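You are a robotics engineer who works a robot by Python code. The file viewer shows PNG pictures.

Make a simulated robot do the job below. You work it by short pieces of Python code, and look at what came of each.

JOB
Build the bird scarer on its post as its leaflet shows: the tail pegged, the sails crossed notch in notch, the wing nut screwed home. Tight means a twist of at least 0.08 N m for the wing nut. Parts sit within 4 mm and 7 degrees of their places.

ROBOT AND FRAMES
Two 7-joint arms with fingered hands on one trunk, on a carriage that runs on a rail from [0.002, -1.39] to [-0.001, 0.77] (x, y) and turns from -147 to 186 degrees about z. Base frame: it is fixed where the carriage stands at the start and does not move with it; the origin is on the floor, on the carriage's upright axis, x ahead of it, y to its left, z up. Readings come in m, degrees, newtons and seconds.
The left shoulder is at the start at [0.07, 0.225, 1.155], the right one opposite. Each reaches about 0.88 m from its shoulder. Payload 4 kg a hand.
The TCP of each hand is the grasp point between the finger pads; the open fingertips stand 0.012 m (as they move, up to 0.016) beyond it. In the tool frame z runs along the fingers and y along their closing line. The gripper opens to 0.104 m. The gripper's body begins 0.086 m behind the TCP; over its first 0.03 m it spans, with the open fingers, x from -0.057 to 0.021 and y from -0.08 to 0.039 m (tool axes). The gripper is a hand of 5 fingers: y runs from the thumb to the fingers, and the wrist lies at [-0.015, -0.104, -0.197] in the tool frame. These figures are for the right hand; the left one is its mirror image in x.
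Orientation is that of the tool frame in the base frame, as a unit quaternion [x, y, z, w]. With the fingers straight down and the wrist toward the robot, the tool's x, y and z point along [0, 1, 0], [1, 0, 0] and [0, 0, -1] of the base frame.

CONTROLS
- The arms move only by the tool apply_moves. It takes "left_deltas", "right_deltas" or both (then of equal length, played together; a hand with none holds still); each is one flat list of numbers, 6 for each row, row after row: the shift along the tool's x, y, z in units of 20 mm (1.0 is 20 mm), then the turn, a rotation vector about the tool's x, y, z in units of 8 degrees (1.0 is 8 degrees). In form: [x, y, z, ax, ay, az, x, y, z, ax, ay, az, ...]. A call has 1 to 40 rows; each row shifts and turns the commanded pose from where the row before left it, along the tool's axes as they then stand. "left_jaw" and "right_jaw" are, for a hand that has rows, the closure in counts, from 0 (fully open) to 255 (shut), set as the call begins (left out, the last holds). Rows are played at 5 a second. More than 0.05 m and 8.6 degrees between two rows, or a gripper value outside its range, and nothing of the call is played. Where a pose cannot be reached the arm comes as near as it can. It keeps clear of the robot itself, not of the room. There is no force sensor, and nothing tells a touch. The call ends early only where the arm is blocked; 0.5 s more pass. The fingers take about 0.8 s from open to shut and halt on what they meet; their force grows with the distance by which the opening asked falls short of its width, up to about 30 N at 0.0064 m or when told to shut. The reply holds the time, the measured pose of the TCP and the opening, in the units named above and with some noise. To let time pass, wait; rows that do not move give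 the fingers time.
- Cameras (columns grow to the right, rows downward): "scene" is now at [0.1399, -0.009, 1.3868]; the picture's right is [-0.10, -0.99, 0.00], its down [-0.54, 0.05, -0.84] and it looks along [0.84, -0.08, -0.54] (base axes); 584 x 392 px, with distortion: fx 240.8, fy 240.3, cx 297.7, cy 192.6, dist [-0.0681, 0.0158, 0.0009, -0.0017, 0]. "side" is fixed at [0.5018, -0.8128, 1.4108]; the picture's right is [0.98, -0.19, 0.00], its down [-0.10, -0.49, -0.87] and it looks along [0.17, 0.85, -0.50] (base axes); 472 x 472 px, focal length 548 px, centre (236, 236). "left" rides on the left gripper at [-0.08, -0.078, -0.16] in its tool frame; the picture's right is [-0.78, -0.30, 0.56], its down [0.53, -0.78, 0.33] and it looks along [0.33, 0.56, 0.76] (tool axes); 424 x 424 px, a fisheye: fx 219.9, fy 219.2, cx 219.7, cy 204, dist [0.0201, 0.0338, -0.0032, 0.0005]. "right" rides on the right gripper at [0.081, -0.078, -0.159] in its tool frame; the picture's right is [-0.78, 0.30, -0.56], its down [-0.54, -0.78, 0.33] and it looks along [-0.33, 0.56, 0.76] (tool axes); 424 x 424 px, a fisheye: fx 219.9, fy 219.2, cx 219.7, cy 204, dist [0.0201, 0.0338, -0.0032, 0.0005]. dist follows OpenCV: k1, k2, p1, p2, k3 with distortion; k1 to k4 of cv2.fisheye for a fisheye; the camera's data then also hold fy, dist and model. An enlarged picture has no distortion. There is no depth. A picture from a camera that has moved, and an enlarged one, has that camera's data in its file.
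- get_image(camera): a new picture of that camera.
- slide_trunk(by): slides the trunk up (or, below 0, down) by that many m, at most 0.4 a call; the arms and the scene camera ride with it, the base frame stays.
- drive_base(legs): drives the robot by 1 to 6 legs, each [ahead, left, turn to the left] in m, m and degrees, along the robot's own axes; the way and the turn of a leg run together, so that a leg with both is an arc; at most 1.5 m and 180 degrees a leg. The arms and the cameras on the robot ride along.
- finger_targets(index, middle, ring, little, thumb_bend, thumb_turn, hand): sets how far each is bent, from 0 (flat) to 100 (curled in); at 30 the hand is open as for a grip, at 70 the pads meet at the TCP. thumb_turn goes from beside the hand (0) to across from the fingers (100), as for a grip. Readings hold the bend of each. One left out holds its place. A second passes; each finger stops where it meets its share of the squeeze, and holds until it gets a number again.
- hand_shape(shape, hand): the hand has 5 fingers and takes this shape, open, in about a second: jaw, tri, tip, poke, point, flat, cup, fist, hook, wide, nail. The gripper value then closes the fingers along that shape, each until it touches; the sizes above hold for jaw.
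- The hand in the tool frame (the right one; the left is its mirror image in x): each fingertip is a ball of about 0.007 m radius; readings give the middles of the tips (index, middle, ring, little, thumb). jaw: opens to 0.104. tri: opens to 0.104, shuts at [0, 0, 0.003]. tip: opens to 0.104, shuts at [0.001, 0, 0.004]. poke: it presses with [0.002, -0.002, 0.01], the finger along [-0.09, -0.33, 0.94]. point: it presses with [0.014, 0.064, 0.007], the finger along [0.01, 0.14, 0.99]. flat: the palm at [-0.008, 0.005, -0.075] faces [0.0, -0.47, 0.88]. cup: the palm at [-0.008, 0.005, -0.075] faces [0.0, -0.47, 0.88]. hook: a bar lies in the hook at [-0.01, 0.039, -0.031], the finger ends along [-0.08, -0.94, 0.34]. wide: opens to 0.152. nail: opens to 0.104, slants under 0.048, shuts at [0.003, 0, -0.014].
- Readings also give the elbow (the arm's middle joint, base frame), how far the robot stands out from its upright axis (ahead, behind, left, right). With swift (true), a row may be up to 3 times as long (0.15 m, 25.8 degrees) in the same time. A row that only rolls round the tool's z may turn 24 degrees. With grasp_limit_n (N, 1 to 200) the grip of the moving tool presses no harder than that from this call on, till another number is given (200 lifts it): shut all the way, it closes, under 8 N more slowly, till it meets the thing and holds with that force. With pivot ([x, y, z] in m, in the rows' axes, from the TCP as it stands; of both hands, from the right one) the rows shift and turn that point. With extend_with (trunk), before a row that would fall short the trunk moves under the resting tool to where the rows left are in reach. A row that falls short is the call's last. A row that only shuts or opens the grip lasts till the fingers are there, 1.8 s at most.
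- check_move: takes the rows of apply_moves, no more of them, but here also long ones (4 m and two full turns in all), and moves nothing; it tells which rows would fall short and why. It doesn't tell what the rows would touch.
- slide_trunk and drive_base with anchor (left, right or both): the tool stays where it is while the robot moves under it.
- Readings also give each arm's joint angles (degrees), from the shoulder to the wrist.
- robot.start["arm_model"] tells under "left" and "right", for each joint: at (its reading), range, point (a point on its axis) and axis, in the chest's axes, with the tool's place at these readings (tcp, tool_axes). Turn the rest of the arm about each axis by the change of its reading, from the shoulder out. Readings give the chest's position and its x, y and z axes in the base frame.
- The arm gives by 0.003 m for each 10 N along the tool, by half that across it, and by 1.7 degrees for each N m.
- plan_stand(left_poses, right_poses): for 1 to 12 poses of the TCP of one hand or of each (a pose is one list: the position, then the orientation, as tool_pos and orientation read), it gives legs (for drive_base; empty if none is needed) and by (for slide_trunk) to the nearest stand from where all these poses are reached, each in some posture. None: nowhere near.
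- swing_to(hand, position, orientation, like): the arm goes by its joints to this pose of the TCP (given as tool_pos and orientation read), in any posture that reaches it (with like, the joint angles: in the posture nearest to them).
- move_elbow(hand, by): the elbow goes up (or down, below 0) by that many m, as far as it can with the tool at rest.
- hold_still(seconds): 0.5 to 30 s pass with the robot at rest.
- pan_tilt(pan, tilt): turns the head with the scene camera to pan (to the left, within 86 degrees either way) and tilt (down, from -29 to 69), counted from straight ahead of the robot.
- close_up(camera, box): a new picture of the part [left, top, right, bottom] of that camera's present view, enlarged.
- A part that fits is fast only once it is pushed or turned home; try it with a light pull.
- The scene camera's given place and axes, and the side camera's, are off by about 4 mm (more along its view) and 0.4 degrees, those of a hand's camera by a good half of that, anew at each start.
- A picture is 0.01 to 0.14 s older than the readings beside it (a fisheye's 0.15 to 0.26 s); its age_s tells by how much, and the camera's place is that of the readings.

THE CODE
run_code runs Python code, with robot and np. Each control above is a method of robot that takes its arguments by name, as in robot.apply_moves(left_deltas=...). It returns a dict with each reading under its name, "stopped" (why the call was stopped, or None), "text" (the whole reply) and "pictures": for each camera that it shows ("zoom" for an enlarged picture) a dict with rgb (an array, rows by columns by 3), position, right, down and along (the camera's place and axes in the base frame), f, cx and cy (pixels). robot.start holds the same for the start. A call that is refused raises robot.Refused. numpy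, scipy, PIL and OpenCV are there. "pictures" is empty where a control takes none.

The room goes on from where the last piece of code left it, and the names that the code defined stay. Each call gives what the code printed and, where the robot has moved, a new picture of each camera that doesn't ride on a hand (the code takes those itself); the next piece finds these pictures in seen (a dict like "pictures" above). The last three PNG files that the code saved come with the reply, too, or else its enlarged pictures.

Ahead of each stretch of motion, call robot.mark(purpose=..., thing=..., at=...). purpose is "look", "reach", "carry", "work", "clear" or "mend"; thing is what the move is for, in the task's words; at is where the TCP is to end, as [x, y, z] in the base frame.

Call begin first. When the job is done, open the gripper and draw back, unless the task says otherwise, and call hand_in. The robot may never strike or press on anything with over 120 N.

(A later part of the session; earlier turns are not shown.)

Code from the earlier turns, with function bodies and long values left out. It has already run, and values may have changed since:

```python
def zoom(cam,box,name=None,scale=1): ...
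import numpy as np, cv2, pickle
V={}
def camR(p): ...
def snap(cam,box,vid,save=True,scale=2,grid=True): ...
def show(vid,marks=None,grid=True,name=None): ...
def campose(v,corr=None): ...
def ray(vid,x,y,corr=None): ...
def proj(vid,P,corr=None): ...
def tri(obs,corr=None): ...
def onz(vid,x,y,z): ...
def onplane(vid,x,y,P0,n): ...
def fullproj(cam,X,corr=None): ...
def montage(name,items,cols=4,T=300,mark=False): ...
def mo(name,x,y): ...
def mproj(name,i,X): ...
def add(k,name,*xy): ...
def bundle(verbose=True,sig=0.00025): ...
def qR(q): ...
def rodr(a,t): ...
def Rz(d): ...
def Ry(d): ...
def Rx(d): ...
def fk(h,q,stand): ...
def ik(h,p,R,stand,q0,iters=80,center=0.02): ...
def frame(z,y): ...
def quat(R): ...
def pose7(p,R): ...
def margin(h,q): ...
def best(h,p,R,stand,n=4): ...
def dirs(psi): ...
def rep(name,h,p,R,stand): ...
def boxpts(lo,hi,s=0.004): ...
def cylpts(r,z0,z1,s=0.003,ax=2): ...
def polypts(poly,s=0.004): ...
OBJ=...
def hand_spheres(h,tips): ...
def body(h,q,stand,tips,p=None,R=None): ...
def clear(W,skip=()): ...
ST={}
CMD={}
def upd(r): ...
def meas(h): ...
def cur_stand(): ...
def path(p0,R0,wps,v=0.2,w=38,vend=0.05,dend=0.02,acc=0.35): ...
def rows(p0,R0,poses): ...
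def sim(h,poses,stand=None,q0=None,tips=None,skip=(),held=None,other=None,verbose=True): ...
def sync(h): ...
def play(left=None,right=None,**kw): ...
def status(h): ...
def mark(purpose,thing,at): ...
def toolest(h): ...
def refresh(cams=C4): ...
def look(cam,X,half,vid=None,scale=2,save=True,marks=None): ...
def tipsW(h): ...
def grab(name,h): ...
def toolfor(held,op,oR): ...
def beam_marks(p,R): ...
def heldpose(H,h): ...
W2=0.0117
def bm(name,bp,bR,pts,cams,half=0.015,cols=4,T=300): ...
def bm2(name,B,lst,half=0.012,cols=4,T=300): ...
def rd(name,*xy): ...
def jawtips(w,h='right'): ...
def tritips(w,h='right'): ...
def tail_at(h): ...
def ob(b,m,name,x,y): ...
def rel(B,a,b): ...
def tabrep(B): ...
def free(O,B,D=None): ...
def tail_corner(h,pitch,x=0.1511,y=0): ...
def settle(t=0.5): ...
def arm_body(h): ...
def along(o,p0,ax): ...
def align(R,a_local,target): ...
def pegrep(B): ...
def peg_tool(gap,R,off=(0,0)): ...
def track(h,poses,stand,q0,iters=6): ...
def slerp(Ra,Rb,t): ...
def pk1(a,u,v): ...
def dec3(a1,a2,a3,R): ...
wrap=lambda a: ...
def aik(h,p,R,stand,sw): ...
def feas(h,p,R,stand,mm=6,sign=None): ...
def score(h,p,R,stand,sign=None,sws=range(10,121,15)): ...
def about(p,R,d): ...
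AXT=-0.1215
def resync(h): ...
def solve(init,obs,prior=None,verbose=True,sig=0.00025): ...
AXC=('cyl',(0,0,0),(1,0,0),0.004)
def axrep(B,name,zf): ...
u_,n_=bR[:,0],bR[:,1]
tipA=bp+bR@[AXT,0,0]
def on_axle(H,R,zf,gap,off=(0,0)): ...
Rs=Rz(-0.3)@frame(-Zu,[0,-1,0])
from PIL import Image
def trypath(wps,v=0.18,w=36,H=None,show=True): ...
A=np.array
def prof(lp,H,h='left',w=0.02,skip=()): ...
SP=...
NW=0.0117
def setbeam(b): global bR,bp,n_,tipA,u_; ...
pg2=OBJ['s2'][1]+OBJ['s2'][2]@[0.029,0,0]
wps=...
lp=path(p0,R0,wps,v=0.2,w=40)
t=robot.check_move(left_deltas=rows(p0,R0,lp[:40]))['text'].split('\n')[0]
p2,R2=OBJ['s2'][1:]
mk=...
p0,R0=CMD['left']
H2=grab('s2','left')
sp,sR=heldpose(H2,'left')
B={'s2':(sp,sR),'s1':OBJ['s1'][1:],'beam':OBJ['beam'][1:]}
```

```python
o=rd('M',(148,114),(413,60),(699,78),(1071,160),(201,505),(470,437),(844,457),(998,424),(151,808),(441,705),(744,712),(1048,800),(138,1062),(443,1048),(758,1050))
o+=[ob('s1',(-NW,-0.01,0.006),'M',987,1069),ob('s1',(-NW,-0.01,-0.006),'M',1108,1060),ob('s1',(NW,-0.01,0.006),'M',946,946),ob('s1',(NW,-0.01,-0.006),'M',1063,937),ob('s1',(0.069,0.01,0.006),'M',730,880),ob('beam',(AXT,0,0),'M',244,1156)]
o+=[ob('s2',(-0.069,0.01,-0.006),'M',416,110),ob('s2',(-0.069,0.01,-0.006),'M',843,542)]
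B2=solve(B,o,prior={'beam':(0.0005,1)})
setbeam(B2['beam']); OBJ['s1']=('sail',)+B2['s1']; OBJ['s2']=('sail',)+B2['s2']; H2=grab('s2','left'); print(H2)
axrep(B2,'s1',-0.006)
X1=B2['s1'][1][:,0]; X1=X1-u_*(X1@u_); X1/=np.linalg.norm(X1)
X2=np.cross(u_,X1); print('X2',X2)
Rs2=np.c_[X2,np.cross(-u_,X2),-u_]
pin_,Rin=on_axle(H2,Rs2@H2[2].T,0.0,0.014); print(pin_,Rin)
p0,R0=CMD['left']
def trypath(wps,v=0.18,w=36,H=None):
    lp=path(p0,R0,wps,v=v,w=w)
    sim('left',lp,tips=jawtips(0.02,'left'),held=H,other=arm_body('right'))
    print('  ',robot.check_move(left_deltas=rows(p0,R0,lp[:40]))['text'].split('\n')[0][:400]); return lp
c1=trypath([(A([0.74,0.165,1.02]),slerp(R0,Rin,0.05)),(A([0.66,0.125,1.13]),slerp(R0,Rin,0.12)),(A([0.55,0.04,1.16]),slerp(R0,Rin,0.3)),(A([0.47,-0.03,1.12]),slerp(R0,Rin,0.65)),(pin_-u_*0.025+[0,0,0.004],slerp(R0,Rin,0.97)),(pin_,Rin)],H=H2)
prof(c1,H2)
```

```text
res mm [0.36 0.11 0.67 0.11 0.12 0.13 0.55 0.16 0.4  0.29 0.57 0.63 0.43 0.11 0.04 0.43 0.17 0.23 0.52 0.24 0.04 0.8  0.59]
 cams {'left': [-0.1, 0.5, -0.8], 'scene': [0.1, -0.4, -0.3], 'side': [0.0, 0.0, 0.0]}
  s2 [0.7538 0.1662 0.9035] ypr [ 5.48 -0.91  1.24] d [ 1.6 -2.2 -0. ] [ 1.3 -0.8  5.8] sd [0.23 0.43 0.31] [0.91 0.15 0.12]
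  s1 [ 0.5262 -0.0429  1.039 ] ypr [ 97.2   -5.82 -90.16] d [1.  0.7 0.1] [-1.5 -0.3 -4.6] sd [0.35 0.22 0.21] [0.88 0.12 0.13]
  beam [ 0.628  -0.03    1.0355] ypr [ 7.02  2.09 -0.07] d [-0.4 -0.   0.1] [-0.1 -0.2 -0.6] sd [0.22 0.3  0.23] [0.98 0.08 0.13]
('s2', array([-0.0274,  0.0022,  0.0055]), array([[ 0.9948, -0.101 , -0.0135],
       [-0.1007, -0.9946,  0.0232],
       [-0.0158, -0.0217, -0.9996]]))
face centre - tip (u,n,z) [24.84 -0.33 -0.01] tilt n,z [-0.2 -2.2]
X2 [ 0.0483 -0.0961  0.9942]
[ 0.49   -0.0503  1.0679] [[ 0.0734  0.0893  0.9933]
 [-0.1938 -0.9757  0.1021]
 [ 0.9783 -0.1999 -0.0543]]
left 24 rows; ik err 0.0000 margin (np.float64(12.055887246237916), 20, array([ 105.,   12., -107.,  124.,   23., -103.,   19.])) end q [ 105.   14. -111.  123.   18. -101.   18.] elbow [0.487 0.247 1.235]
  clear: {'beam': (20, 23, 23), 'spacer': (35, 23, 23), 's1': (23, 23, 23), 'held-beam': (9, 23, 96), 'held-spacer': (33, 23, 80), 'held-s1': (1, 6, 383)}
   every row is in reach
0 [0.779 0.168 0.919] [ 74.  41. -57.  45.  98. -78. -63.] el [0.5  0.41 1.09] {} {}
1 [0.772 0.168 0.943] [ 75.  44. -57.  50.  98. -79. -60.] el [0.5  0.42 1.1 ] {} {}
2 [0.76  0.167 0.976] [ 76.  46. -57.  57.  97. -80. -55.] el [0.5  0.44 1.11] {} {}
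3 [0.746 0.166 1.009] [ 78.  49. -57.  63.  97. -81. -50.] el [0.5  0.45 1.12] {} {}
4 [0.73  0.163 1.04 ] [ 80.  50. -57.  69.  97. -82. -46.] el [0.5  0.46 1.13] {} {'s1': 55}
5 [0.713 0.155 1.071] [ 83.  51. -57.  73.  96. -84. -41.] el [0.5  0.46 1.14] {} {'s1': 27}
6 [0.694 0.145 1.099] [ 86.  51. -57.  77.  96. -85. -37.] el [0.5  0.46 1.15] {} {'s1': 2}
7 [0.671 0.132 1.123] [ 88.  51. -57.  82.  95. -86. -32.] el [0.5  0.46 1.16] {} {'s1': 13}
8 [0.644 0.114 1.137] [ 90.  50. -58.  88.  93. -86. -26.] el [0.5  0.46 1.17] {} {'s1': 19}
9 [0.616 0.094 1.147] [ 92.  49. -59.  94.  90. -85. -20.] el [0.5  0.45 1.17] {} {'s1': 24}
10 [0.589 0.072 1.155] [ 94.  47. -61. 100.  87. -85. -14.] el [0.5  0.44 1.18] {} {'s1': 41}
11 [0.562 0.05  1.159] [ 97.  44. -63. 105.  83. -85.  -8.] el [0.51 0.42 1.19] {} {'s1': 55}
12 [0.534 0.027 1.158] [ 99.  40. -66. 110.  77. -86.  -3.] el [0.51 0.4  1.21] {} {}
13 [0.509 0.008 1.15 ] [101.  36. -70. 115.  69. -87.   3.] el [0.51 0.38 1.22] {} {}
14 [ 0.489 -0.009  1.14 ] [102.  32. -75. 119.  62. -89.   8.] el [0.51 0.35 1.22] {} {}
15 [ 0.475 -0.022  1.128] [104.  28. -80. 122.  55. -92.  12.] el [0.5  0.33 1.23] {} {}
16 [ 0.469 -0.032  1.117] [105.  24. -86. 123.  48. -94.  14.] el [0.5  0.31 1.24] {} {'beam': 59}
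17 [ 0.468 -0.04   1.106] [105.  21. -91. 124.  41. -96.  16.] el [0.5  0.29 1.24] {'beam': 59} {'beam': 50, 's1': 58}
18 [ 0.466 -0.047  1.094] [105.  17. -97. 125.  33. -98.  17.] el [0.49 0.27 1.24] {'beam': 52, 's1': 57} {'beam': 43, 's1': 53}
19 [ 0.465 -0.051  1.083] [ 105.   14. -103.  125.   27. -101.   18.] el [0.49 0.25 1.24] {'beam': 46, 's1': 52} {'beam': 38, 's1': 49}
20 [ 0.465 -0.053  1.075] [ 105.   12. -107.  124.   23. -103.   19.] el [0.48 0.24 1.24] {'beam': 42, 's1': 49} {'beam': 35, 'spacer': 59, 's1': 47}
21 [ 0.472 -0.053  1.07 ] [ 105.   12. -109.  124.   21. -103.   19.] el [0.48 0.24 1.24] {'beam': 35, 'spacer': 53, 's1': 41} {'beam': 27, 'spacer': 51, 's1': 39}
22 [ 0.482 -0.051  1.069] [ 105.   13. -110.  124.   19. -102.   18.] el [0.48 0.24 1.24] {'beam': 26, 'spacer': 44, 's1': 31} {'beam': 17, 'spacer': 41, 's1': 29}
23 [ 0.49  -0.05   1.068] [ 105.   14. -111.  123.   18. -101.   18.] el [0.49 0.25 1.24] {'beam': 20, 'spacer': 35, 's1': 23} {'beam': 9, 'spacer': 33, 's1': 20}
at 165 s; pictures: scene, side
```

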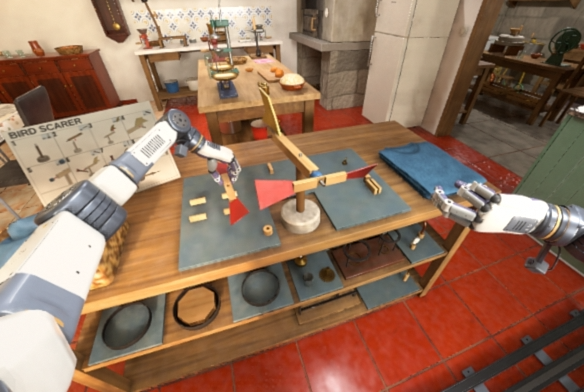

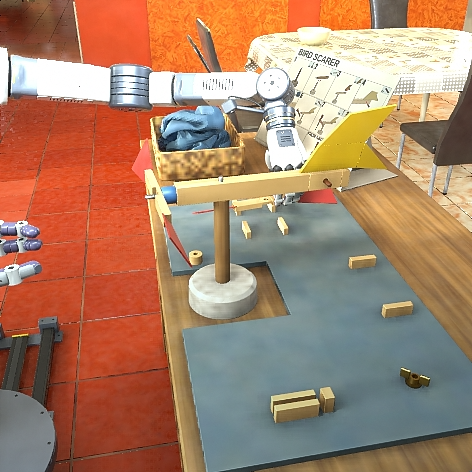

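```python
c1=trypath([(A([0.76,0.17,1.04]),slerp(R0,Rin,0.01)),(A([0.69,0.145,1.15]),slerp(R0,Rin,0.05)),(A([0.56,0.05,1.18]),slerp(R0,Rin,0.25)),(A([0.47,-0.03,1.125]),slerp(R0,Rin,0.65)),(pin_-u_*0.025+[0,0,0.004],slerp(R0,Rin,0.97)),(pin_,Rin)],H=H2)
prof(c1,H2)
for sw in range(30,170,10):
    for a in [a for a in aik('left',pin_+u_*0.03,Rin,cur_stand(),sw) if a[0]>0 and a[1][5]<0]: print(sw,round(a[0]),a[1].round(0),a[2].round(3))
```

```text
left 26 rows; ik err 0.0000 margin (np.float64(12.542790776505072), 22, array([ 107.,   11., -108.,  124.,   24., -102.,   20.])) end q [ 106.   13. -112.  123.   19. -100.   19.] elbow [0.484 0.246 1.242]
  clear: {'beam': (20, 25, 23), 'spacer': (35, 25, 23), 's1': (23, 25, 23), 'room': (58, 0, 0), 'held-beam': (9, 25, 96), 'held-spacer': (33, 25, 80), 'held-s1': (20, 25, 112)}
   every row is in reach
0 [0.781 0.169 0.919] [ 74.  41. -57.  43.  98. -79. -64.] el [0.51 0.4  1.09] {'room': 58} {}
1 [0.779 0.169 0.943] [ 76.  41. -57.  44.  98. -81. -62.] el [0.51 0.41 1.1 ] {} {}
2 [0.775 0.17  0.977] [ 79.  43. -57.  47.  98. -83. -59.] el [0.51 0.41 1.11] {} {}
3 [0.768 0.17  1.011] [ 81.  44. -57.  50.  98. -85. -56.] el [0.51 0.42 1.13] {} {}
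4 [0.759 0.17  1.044] [ 84.  45. -57.  53.  98. -87. -53.] el [0.51 0.42 1.14] {} {}
5 [0.746 0.167 1.077] [ 87.  46. -57.  56.  98. -89. -49.] el [0.51 0.43 1.15] {} {'s1': 53}
6 [0.73  0.162 1.107] [ 89.  46. -57.  60.  98. -91. -45.] el [0.51 0.43 1.16] {} {'s1': 43}
7 [0.71  0.154 1.134] [ 91.  47. -57.  65.  98. -92. -40.] el [0.5  0.44 1.17] {} {'s1': 47}
8 [0.684 0.142 1.153] [ 93.  48. -57.  72.  98. -91. -34.] el [0.5  0.44 1.18] {} {'s1': 54}
9 [0.655 0.125 1.163] [ 94.  48. -58.  80.  97. -90. -28.] el [0.5  0.45 1.18] {} {'s1': 54}
10 [0.628 0.105 1.171] [ 95.  48. -59.  87.  95. -88. -23.] el [0.5  0.44 1.19] {} {'s1': 53}
11 [0.601 0.083 1.176] [ 97.  47. -61.  93.  92. -87. -17.] el [0.5  0.44 1.19] {} {'s1': 60}
12 [0.574 0.062 1.179] [ 99.  45. -62.  99.  89. -86. -12.] el [0.5  0.43 1.2 ] {} {}
13 [0.547 0.04  1.179] [101.  42. -65. 104.  84. -86.  -6.] el [0.51 0.41 1.21] {} {}
14 [0.522 0.02  1.17 ] [103.  39. -69. 110.  77. -86.  -0.] el [0.51 0.39 1.22] {} {}
15 [0.501 0.002 1.159] [104.  35. -73. 115.  70. -87.   5.] el [0.51 0.37 1.23] {} {}
16 [ 0.484 -0.012  1.146] [105.  31. -77. 119.  62. -89.   9.] el [0.5  0.35 1.24] {} {}
17 [ 0.473 -0.024  1.132] [106.  27. -82. 122.  55. -91.  13.] el [0.5  0.32 1.24] {} {}
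18 [ 0.469 -0.033  1.12 ] [107.  24. -88. 123.  48. -93.  15.] el [0.5  0.3  1.25] {} {'beam': 60}
19 [ 0.467 -0.041  1.107] [107.  20. -93. 124.  41. -95.  17.] el [0.49 0.28 1.25] {} {'beam': 50, 's1': 59}
20 [ 0.466 -0.047  1.094] [107.  17. -99. 125.  34. -98.  18.] el [0.49 0.26 1.25] {'beam': 52, 's1': 57} {'beam': 43, 's1': 53}
21 [ 0.465 -0.052  1.082] [ 107.   14. -105.  125.   28. -100.   19.] el [0.48 0.25 1.25] {'beam': 46, 's1': 52} {'beam': 38, 's1': 49}
22 [ 0.465 -0.053  1.074] [ 107.   11. -108.  124.   24. -102.   20.] el [0.48 0.23 1.25] {'beam': 42, 's1': 49} {'beam': 35, 'spacer': 59, 's1': 47}
23 [ 0.472 -0.053  1.07 ] [ 106.   11. -110.  124.   22. -102.   20.] el [0.48 0.23 1.24] {'beam': 34, 'spacer': 53, 's1': 41} {'beam': 27, 'spacer': 51, 's1': 39}
24 [ 0.482 -0.051  1.069] [ 106.   12. -112.  124.   20. -101.   19.] el [0.48 0.24 1.24] {'beam': 26, 'spacer': 43, 's1': 31} {'beam': 17, 'spacer': 41, 's1': 29}
25 [ 0.49  -0.05   1.068] [ 106.   13. -112.  123.   19. -100.   19.] el [0.48 0.25 1.24] {'beam': 20, 'spacer': 35, 's1': 23} {'beam': 9, 'spacer': 33, 's1': 20}
30 22 [ 37.   5. -48. 122. -28. -87. -55.] [0.368 0.259 0.893]
40 22 [ 44.  10. -54. 122. -23. -91. -47.] [0.406 0.272 0.921]
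50 21 [ 51.  15. -61. 122. -19. -94. -38.] [0.439 0.282 0.955]
60 18 [ 59.  18. -69. 122. -13. -97. -30.] [0.466 0.289 0.994]
70 17 [ 68.  21. -77. 122.  -8. -98. -21.] [0.487 0.292 1.038]
80 16 [ 77.  22. -86. 122.  -2. -99. -12.] [0.501 0.292 1.084]
90 16 [ 86.  22. -94. 122.   4. -99.  -3.] [0.507 0.289 1.132]
100 17 [  95.   21. -103.  122.   10.  -98.    6.] [0.505 0.282 1.18 ]
110 19 [ 104.   18. -111.  122.   15.  -96.   15.] [0.496 0.272 1.227]
120 22 [ 112.   15. -119.  122.   20.  -93.   24.] [0.479 0.259 1.27 ]
130 21 [ 119.   10. -126.  122.   25.  -90.   32.] [0.456 0.243 1.31 ]
140 15 [ 126.    5. -132.  122.   29.  -86.   40.] [0.426 0.226 1.344]
150 10 [ 132.   -1. -137.  122.   32.  -81.   48.] [0.391 0.207 1.371]
160 5 [ 137.   -7. -142.  122.   35.  -76.   55.] [0.352 0.187 1.392]
at 165 s; pictures: scene, side
```

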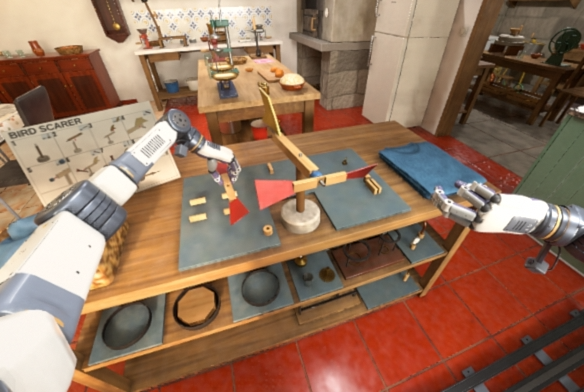

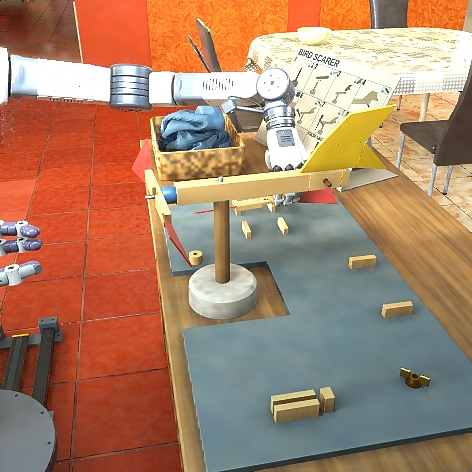

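```python
play(left=c1)
settle()
print(ST['left_fingertips'])
B={'s2':heldpose(H2,'left'),'s1':OBJ['s1'][1:],'beam':OBJ['beam'][1:]}
sp,sR=B['s2']
mk=[sp+sR@np.array(m) for m in [(0,0,0.006),(NW,0.01,-0.006),(NW,-0.01,-0.006),(-NW,0.01,-0.006),(-NW,-0.01,-0.006)]]+[tipA]
cX=(sp+tipA)/2
look('side',cX,0.05,'A1',marks=mk)
look('left',cX,0.05,'A3',marks=mk)
look('right',cX,0.05,'A4',marks=mk)
```

```text
left t 170.9 pos [ 0.4892 -0.0497  1.0679] err mm [-0.8  0.6 -0. ] deg [-0.01 -0.02 -0.17] w 0.0167 q [100.4, 15.5, -107.4, 123.5, 14.5, -102.0, 13.1]
[[-0.0058, 0.016, 0.0042], [0.011, 0.0146, 0.0043], [0.027, 0.0134, -0.0012], [0.043, 0.0116, -0.0132], [-0.0017, -0.0155, 0.0028]]
at 171 s; pictures: scene, side, A1.png, A3.png, A4.png
```

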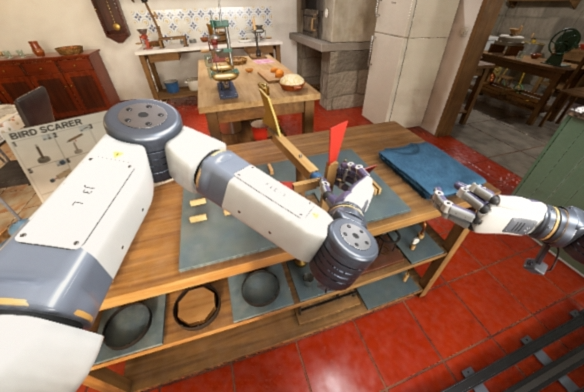

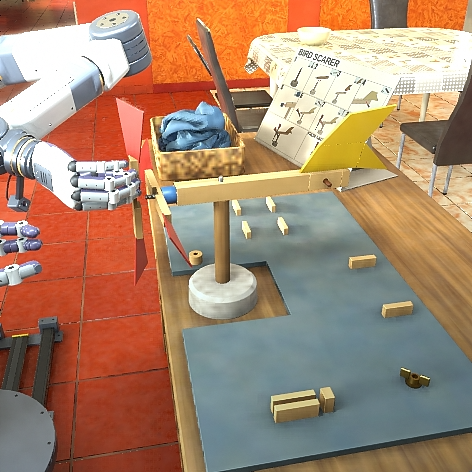

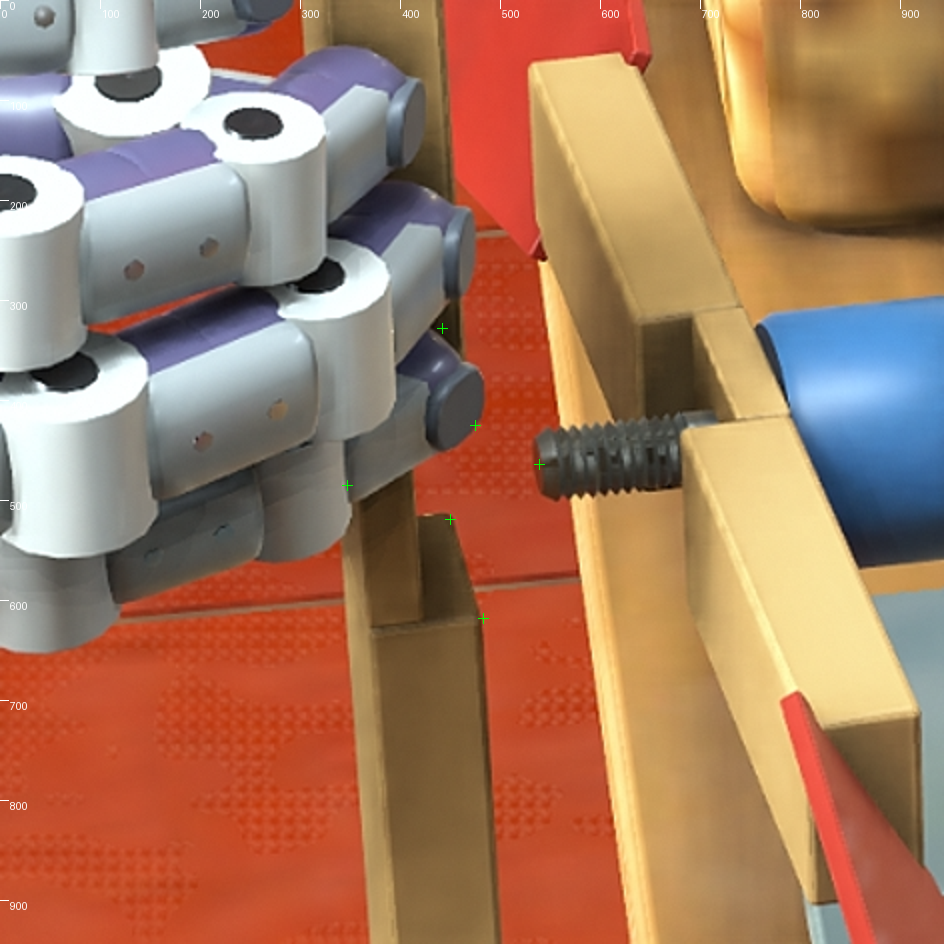

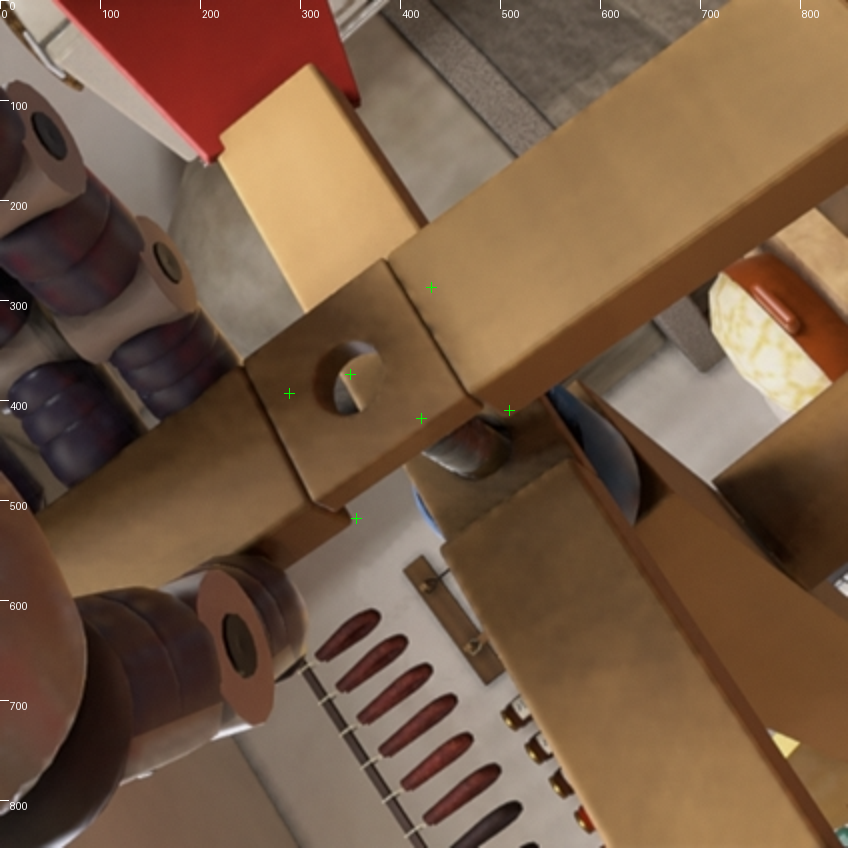

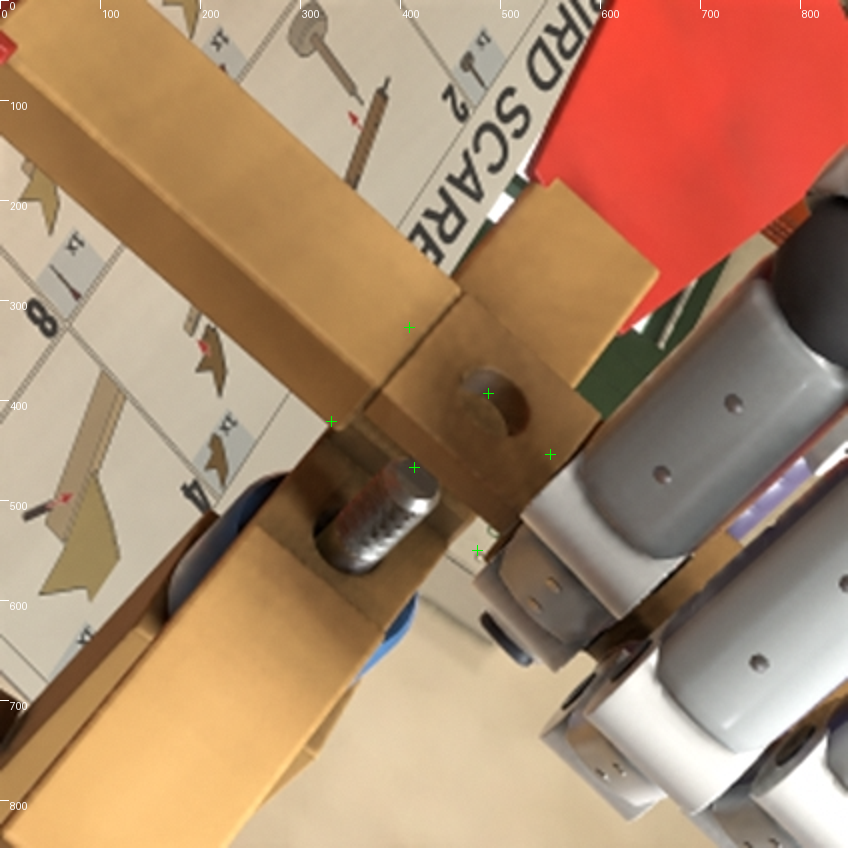

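```python
def O(b,v,lst): return [(b,m,(v,x,y)) for m,x,y in lst]
h=0.0098
o=O('s2','A3',[((0,0,0.006),349,378),((-NW,-h,0.006),387,260),((-NW,h,0.006),470,401),((NW,-h,0.006),244,366),((NW,h,0.006),312,499),((NW,h,-0.006),352,518)])
o+=O('s1','A3',[((NW,-h,0.006),442,546),((NW,h,0.006),571,459),((-0.069,h,0.006),311,64),((-0.069,-h,0.006),221,139)])
o+=O('s2','A4',[((0,0,0.006),495,402),((-NW,-h,0.006),380,389),((-NW,h,0.006),460,290),((NW,h,0.006),601,414),((-NW,-h,-0.006),333,424)])
o+=O('s1','A4',[((-NW,h,0.006),258,525),((-NW,-h,0.006),381,634),((0.069,h,0.006),556,180),((0.069,-h,0.006),658,272),((-0.069,h,0.006),4,834)])
o+=O('beam','A4',[((AXT,0,0),414,478),((-0.075,-W2,-0.015),141,628),((-0.075,-W2,0.015),309,755)])
o+=O('s2','A1',[((-NW,-h,-0.006),481,619),((-NW,h,-0.006),449,514),((-NW,-h,0.006),371,627)])
o+=O('s1','A1',[((-NW,-h,0.006),683,428),((-NW,-h,-0.006),789,415),((NW,-h,0.006),639,322),((NW,-h,-0.006),741,307),((0.069,-h,0.006),530,64),((-0.069,-h,-0.006),919,712),((-0.069,h,0.006),815,902)])
o+=O('beam','A1',[((AXT,0,0),540,464),(AXC,600,422),(AXC,600,496)])
B2=solve(B,o,prior={'beam':(0.0005,0.7),'s2':(0.003,2)})
axrep(B2,'s2',0.0); axrep(B2,'s1',-0.006)
p,R=rel(B2,'s2','s1'); print(p*1000,np.degrees(np.arctan2(R[1,0],R[0,0])))
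```

```text
res mm [0.28 0.74 1.59 0.42 0.44 0.34 0.12 1.02 0.33 0.56 0.22 1.02 0.18 1.   0.63 0.47 0.54 0.38 0.32 0.39 0.28 1.21 1.07 0.71 0.2  0.57 0.84 0.66 0.54
 0.52 0.29 0.41 0.55 0.14 0.21 0.1 ]
 cams {'left': [-0.0, -0.2, 0.0], 'right': [-0.1, 0.9, -0.3], 'side': [-0.0, 0.0, -0.0]}
  s2 [ 0.4935 -0.0463  1.0409] ypr [-68.41 -83.    74.66] d [0.5 0.3 0.1] [-0.6 -0.3 -1. ] sd [0.3  0.46 0.2 ] [0.57 0.5  0.34]
  s1 [ 0.5263 -0.0435  1.0392] ypr [ 97.66  -6.18 -90.27] d [-0.6 -0.2  0. ] [-0.1 -0.5 -0.4] sd [0.46 0.3  0.17] [0.52 0.11 0.09]
  beam [ 0.6282 -0.0303  1.0356] ypr [7.15 2.17 0.47] d [ 0.1 -0.3  0.1] [0.5 0.1 0.1] sd [0.25 0.44 0.41] [0.53 0.23 0.31]
face centre - tip (u,n,z) [-14.22   0.9    0.2 ] tilt n,z [ 0.8 -0.3]
face centre - tip (u,n,z) [24.73 -0.3  -0.07] tilt n,z [-0.5 -2.4]
[ 1.7262 -1.7656 32.8973] -90.60862027683952
at 171 s; pictures: none, as the robot has not moved
```

```python
import io,contextlib
def subst(o,nw,hh,L=0.069):
    out=[]
    for b,m,v in o:
        if b in('s1','s2') and not isinstance(m[0],str):
            m=list(m)
            if abs(abs(m[0])-NW)<1e-6: m[0]=np.sign(m[0])*nw
            elif abs(abs(m[0])-0.069)<1e-6: m[0]=np.sign(m[0])*L
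            if abs(abs(m[1])-h)<1e-6: m[1]=np.sign(m[1])*hh
            m=tuple(m)
        out.append((b,m,v))
    return out
def rms(o):
    f=io.StringIO()
    with contextlib.redirect_stdout(f): Bx=solve(B,o,prior={'beam':(0.0005,0.7),'s2':(0.003,2)})
    s=f.getvalue().split('res mm')[1].split(']')[0].replace('[',''); return np.sqrt(np.mean(np.array(s.split(),float)**2)),Bx
for nw in (0.0104,0.0108,0.0112,0.0116):
    print(nw,[round(rms(subst(o,nw,hh))[0],3) for hh in (0.0095,0.0098,0.0101,0.0104)])
for L in (0.0685,0.069,0.0695,0.07): print(L,rms(subst(o,0.011,0.01,L))[0])
r,B2=rms(subst(o,0.011,0.01,0.0695)); axrep(B2,'s2',0.0); axrep(B2,'s1',-0.006)
```

```text
0.0104 [np.float64(0.833), np.float64(0.765), np.float64(0.75), np.float64(0.79)]
0.0108 [np.float64(0.748), np.float64(0.666), np.float64(0.641), np.float64(0.679)]
0.0112 [np.float64(0.709), np.float64(0.614), np.float64(0.579), np.float64(0.613)]
0.0116 [np.float64(0.723), np.float64(0.623), np.float64(0.579), np.float64(0.605)]
0.0685 0.6185826092321417
0.069 0.6050849343503586
0.0695 0.6083356164340719
0.07 0.6263407840607043
face centre - tip (u,n,z) [-14.63   0.33  -0.04] tilt n,z [ 0.5 -0.9]
face centre - tip (u,n,z) [24.81 -0.46 -0.1 ] tilt n,z [-0.6 -2.4]
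at 171 s; pictures: none, as the robot has not moved
```

```python
NW=0.0114; h=0.01
setbeam(B2['beam']); OBJ['s1']=('sail',)+B2['s1']; OBJ['s2']=('sail',)+B2['s2']; H2=grab('s2','left'); print(H2)
p0,R0=CMD['left']
p=p0-n_*0.0006+u_*0.0125
play(left=path(p0,R0,[(p,R0)],v=0.03,vend=0.02))
settle()
B={'s2':heldpose(H2,'left'),'s1':OBJ['s1'][1:],'beam':OBJ['beam'][1:]}
L2=[('left','s2',(0,0,0.003)),('left','s1',(NW,0,0.006)),('right','s2',(0,0,0.003)),('right','s1',(-NW,0,0.006)),
('side','s2',(-NW,-h,0)),('side','beam',(AXT,0,0)),('side','s1',(-NW,-h,0)),('side','beam',(0,0,0.015))]
bm2('M',B,L2,half=0.014)
```

```text
('s2', array([-0.0275,  0.0018,  0.005 ]), array([[ 0.9967, -0.0755, -0.0311],
       [-0.075 , -0.9971,  0.0154],
       [-0.0322, -0.013 , -0.9994]]))
left t 172.6 pos [ 0.503  -0.0488  1.0673] err mm [ 0.6  0.6 -0.2] deg [-0.09 -0.03 -0.09] w 0.0162 q [100.4, 17.1, -107.8, 122.7, 13.8, -99.7, 12.6]
at 173 s; pictures: scene, side, M.png
```

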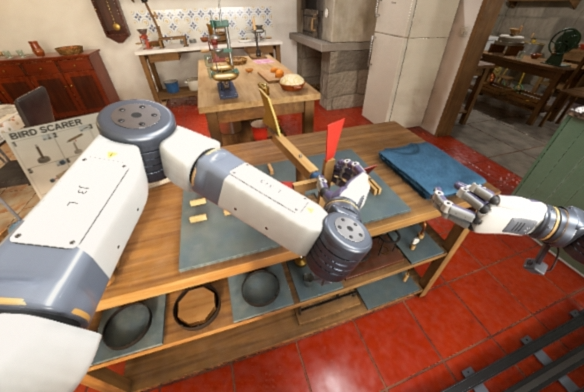

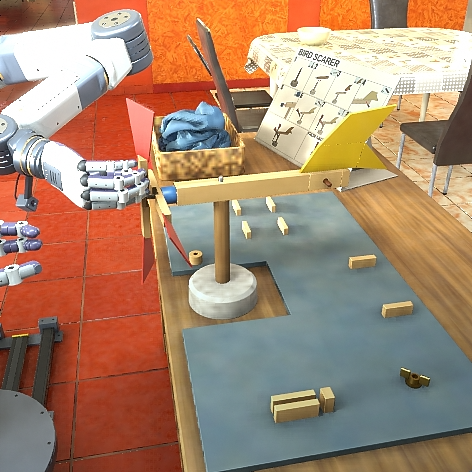

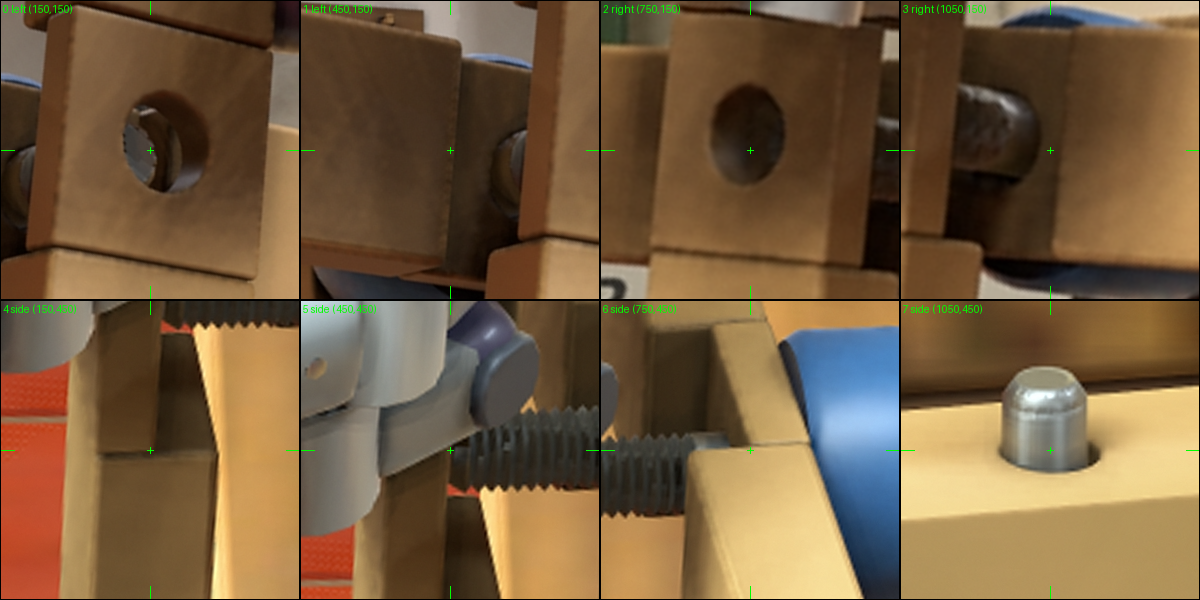

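```python
from PIL import ImageDraw
def overlay(cam,X,half,circles,name='Z',gain=2.2,pts=()):
    vid=look(cam,X,half,name,save=False); im=Image.fromarray(np.clip(255*(np.array(V[vid]['rgb'])/255.*gain)**0.8,0,255).astype(np.uint8))
    s=V[vid]['scale']; im=im.resize((int(im.width*s),int(im.height*s)),Image.BICUBIC); d=ImageDraw.Draw(im)
    for (p,R,z,r,col) in circles:
        for t in np.linspace(0,2*np.pi,40,endpoint=False):
            x,y=proj(vid,p+R@np.array([r*np.cos(t),r*np.sin(t),z])); d.ellipse([x-1.5,y-1.5,x+1.5,y+1.5],fill=col)
    for q in pts:
        x,y=proj(vid,np.array(q)); d.line([x-6,y,x+6,y],fill='lime'); d.line([x,y-6,x,y+6],fill='lime')
    for k in range(0,im.width,100): d.text((k+2,2),str(k),fill='white'); d.line([k,0,k,8],fill='white')
    for k in range(0,im.height,100): d.text((2,k+2),str(k),fill='white'); d.line([0,k,8,k],fill='white')
    im.save(f'/tmp/{name}.png'); return vid
print(V['A1'].keys())
Rax=np.c_[n_,np.cross(-u_,n_),-u_]
overlay('left',B['s2'][0],0.018,[(*B['s2'],0.006,0.0045,'lime'),(*B['s2'],0.0,0.0045,'yellow'),(tipA,Rax,0,0.0027,'red')])
```

```text
dict_keys(['position', 'right', 'down', 'along', 'f', 'cx', 'cy', 'age_s', 'rgb', 'cam', 'scale', 'R', 'pos'])
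at 173 s; pictures: Z.png
```

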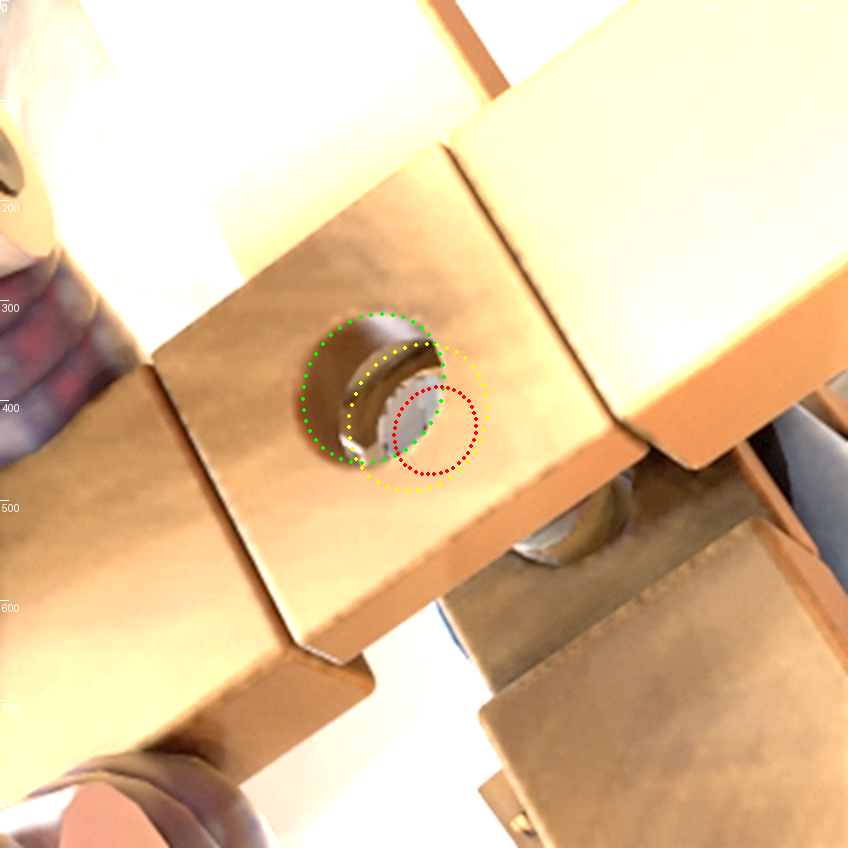

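```python
p0,R0=CMD['left']
play(left=path(p0,R0,[(p0+u_*0.010-n_*0.0002,R0)],v=0.02,vend=0.015))
settle()
B={'s2':heldpose(H2,'left'),'s1':OBJ['s1'][1:],'beam':OBJ['beam'][1:]}
bm2('M',B,L2,half=0.014)
look('side',B['s1'][0],0.05,'A1')
```

```text
left t 174.3 pos [ 0.5116 -0.0482  1.0666] err mm [-0.8  0.2 -0.5] deg [ 0.07 -0.02 -0.1 ] w 0.0162 q [100.5, 18.3, -108.1, 122.3, 13.3, -98.1, 12.2]
at 175 s; pictures: scene, side, M.png, A1.png
```

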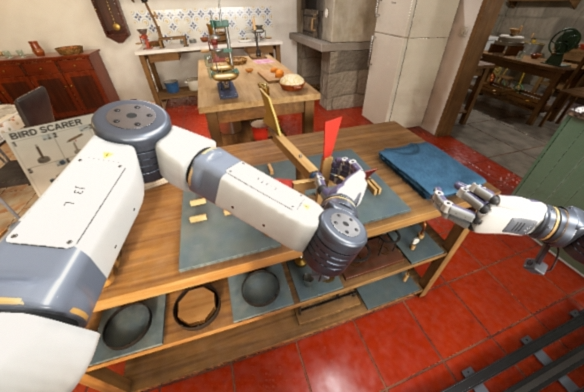

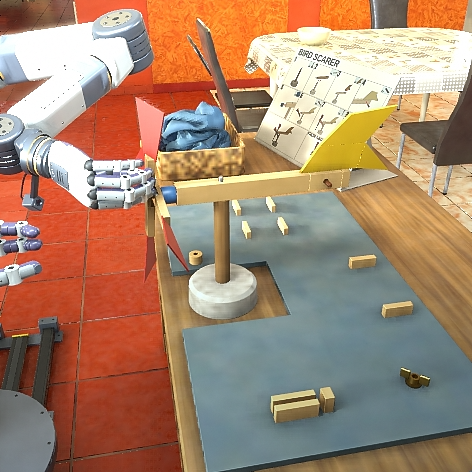

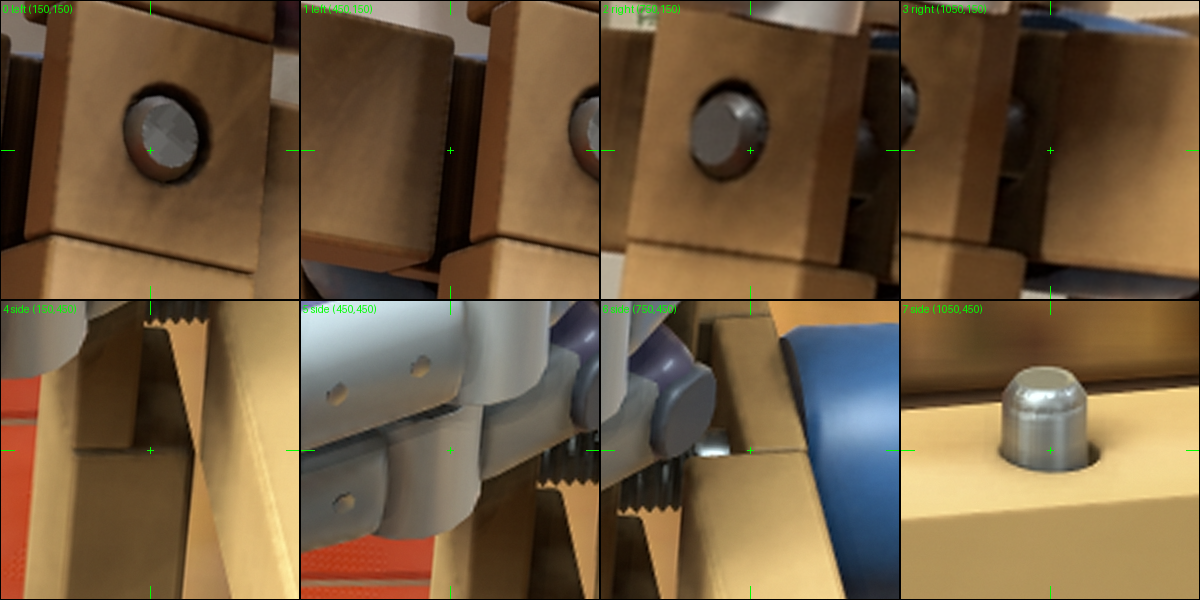

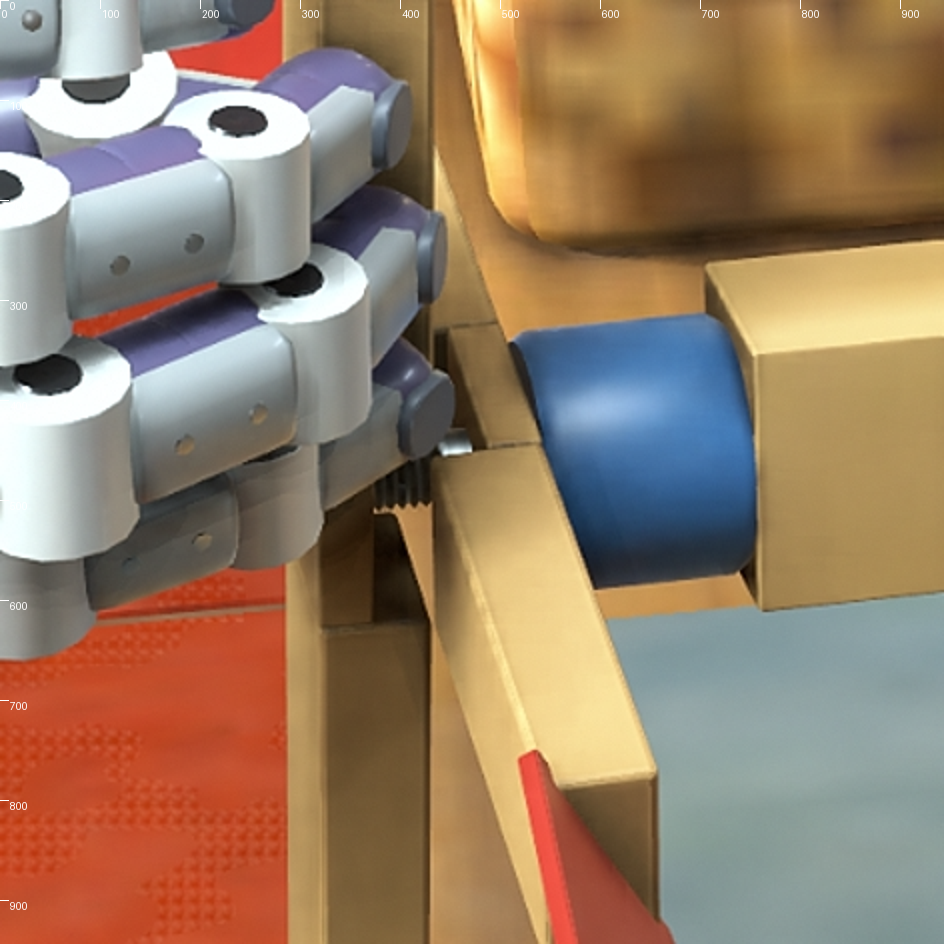

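```python
cX=B['s1'][0]
look('left',cX,0.06,'A3'); look('right',cX,0.06,'A4'); look('side',cX,0.16,'A2')
```

```text
at 175 s; pictures: A3.png, A4.png, A2.png
```

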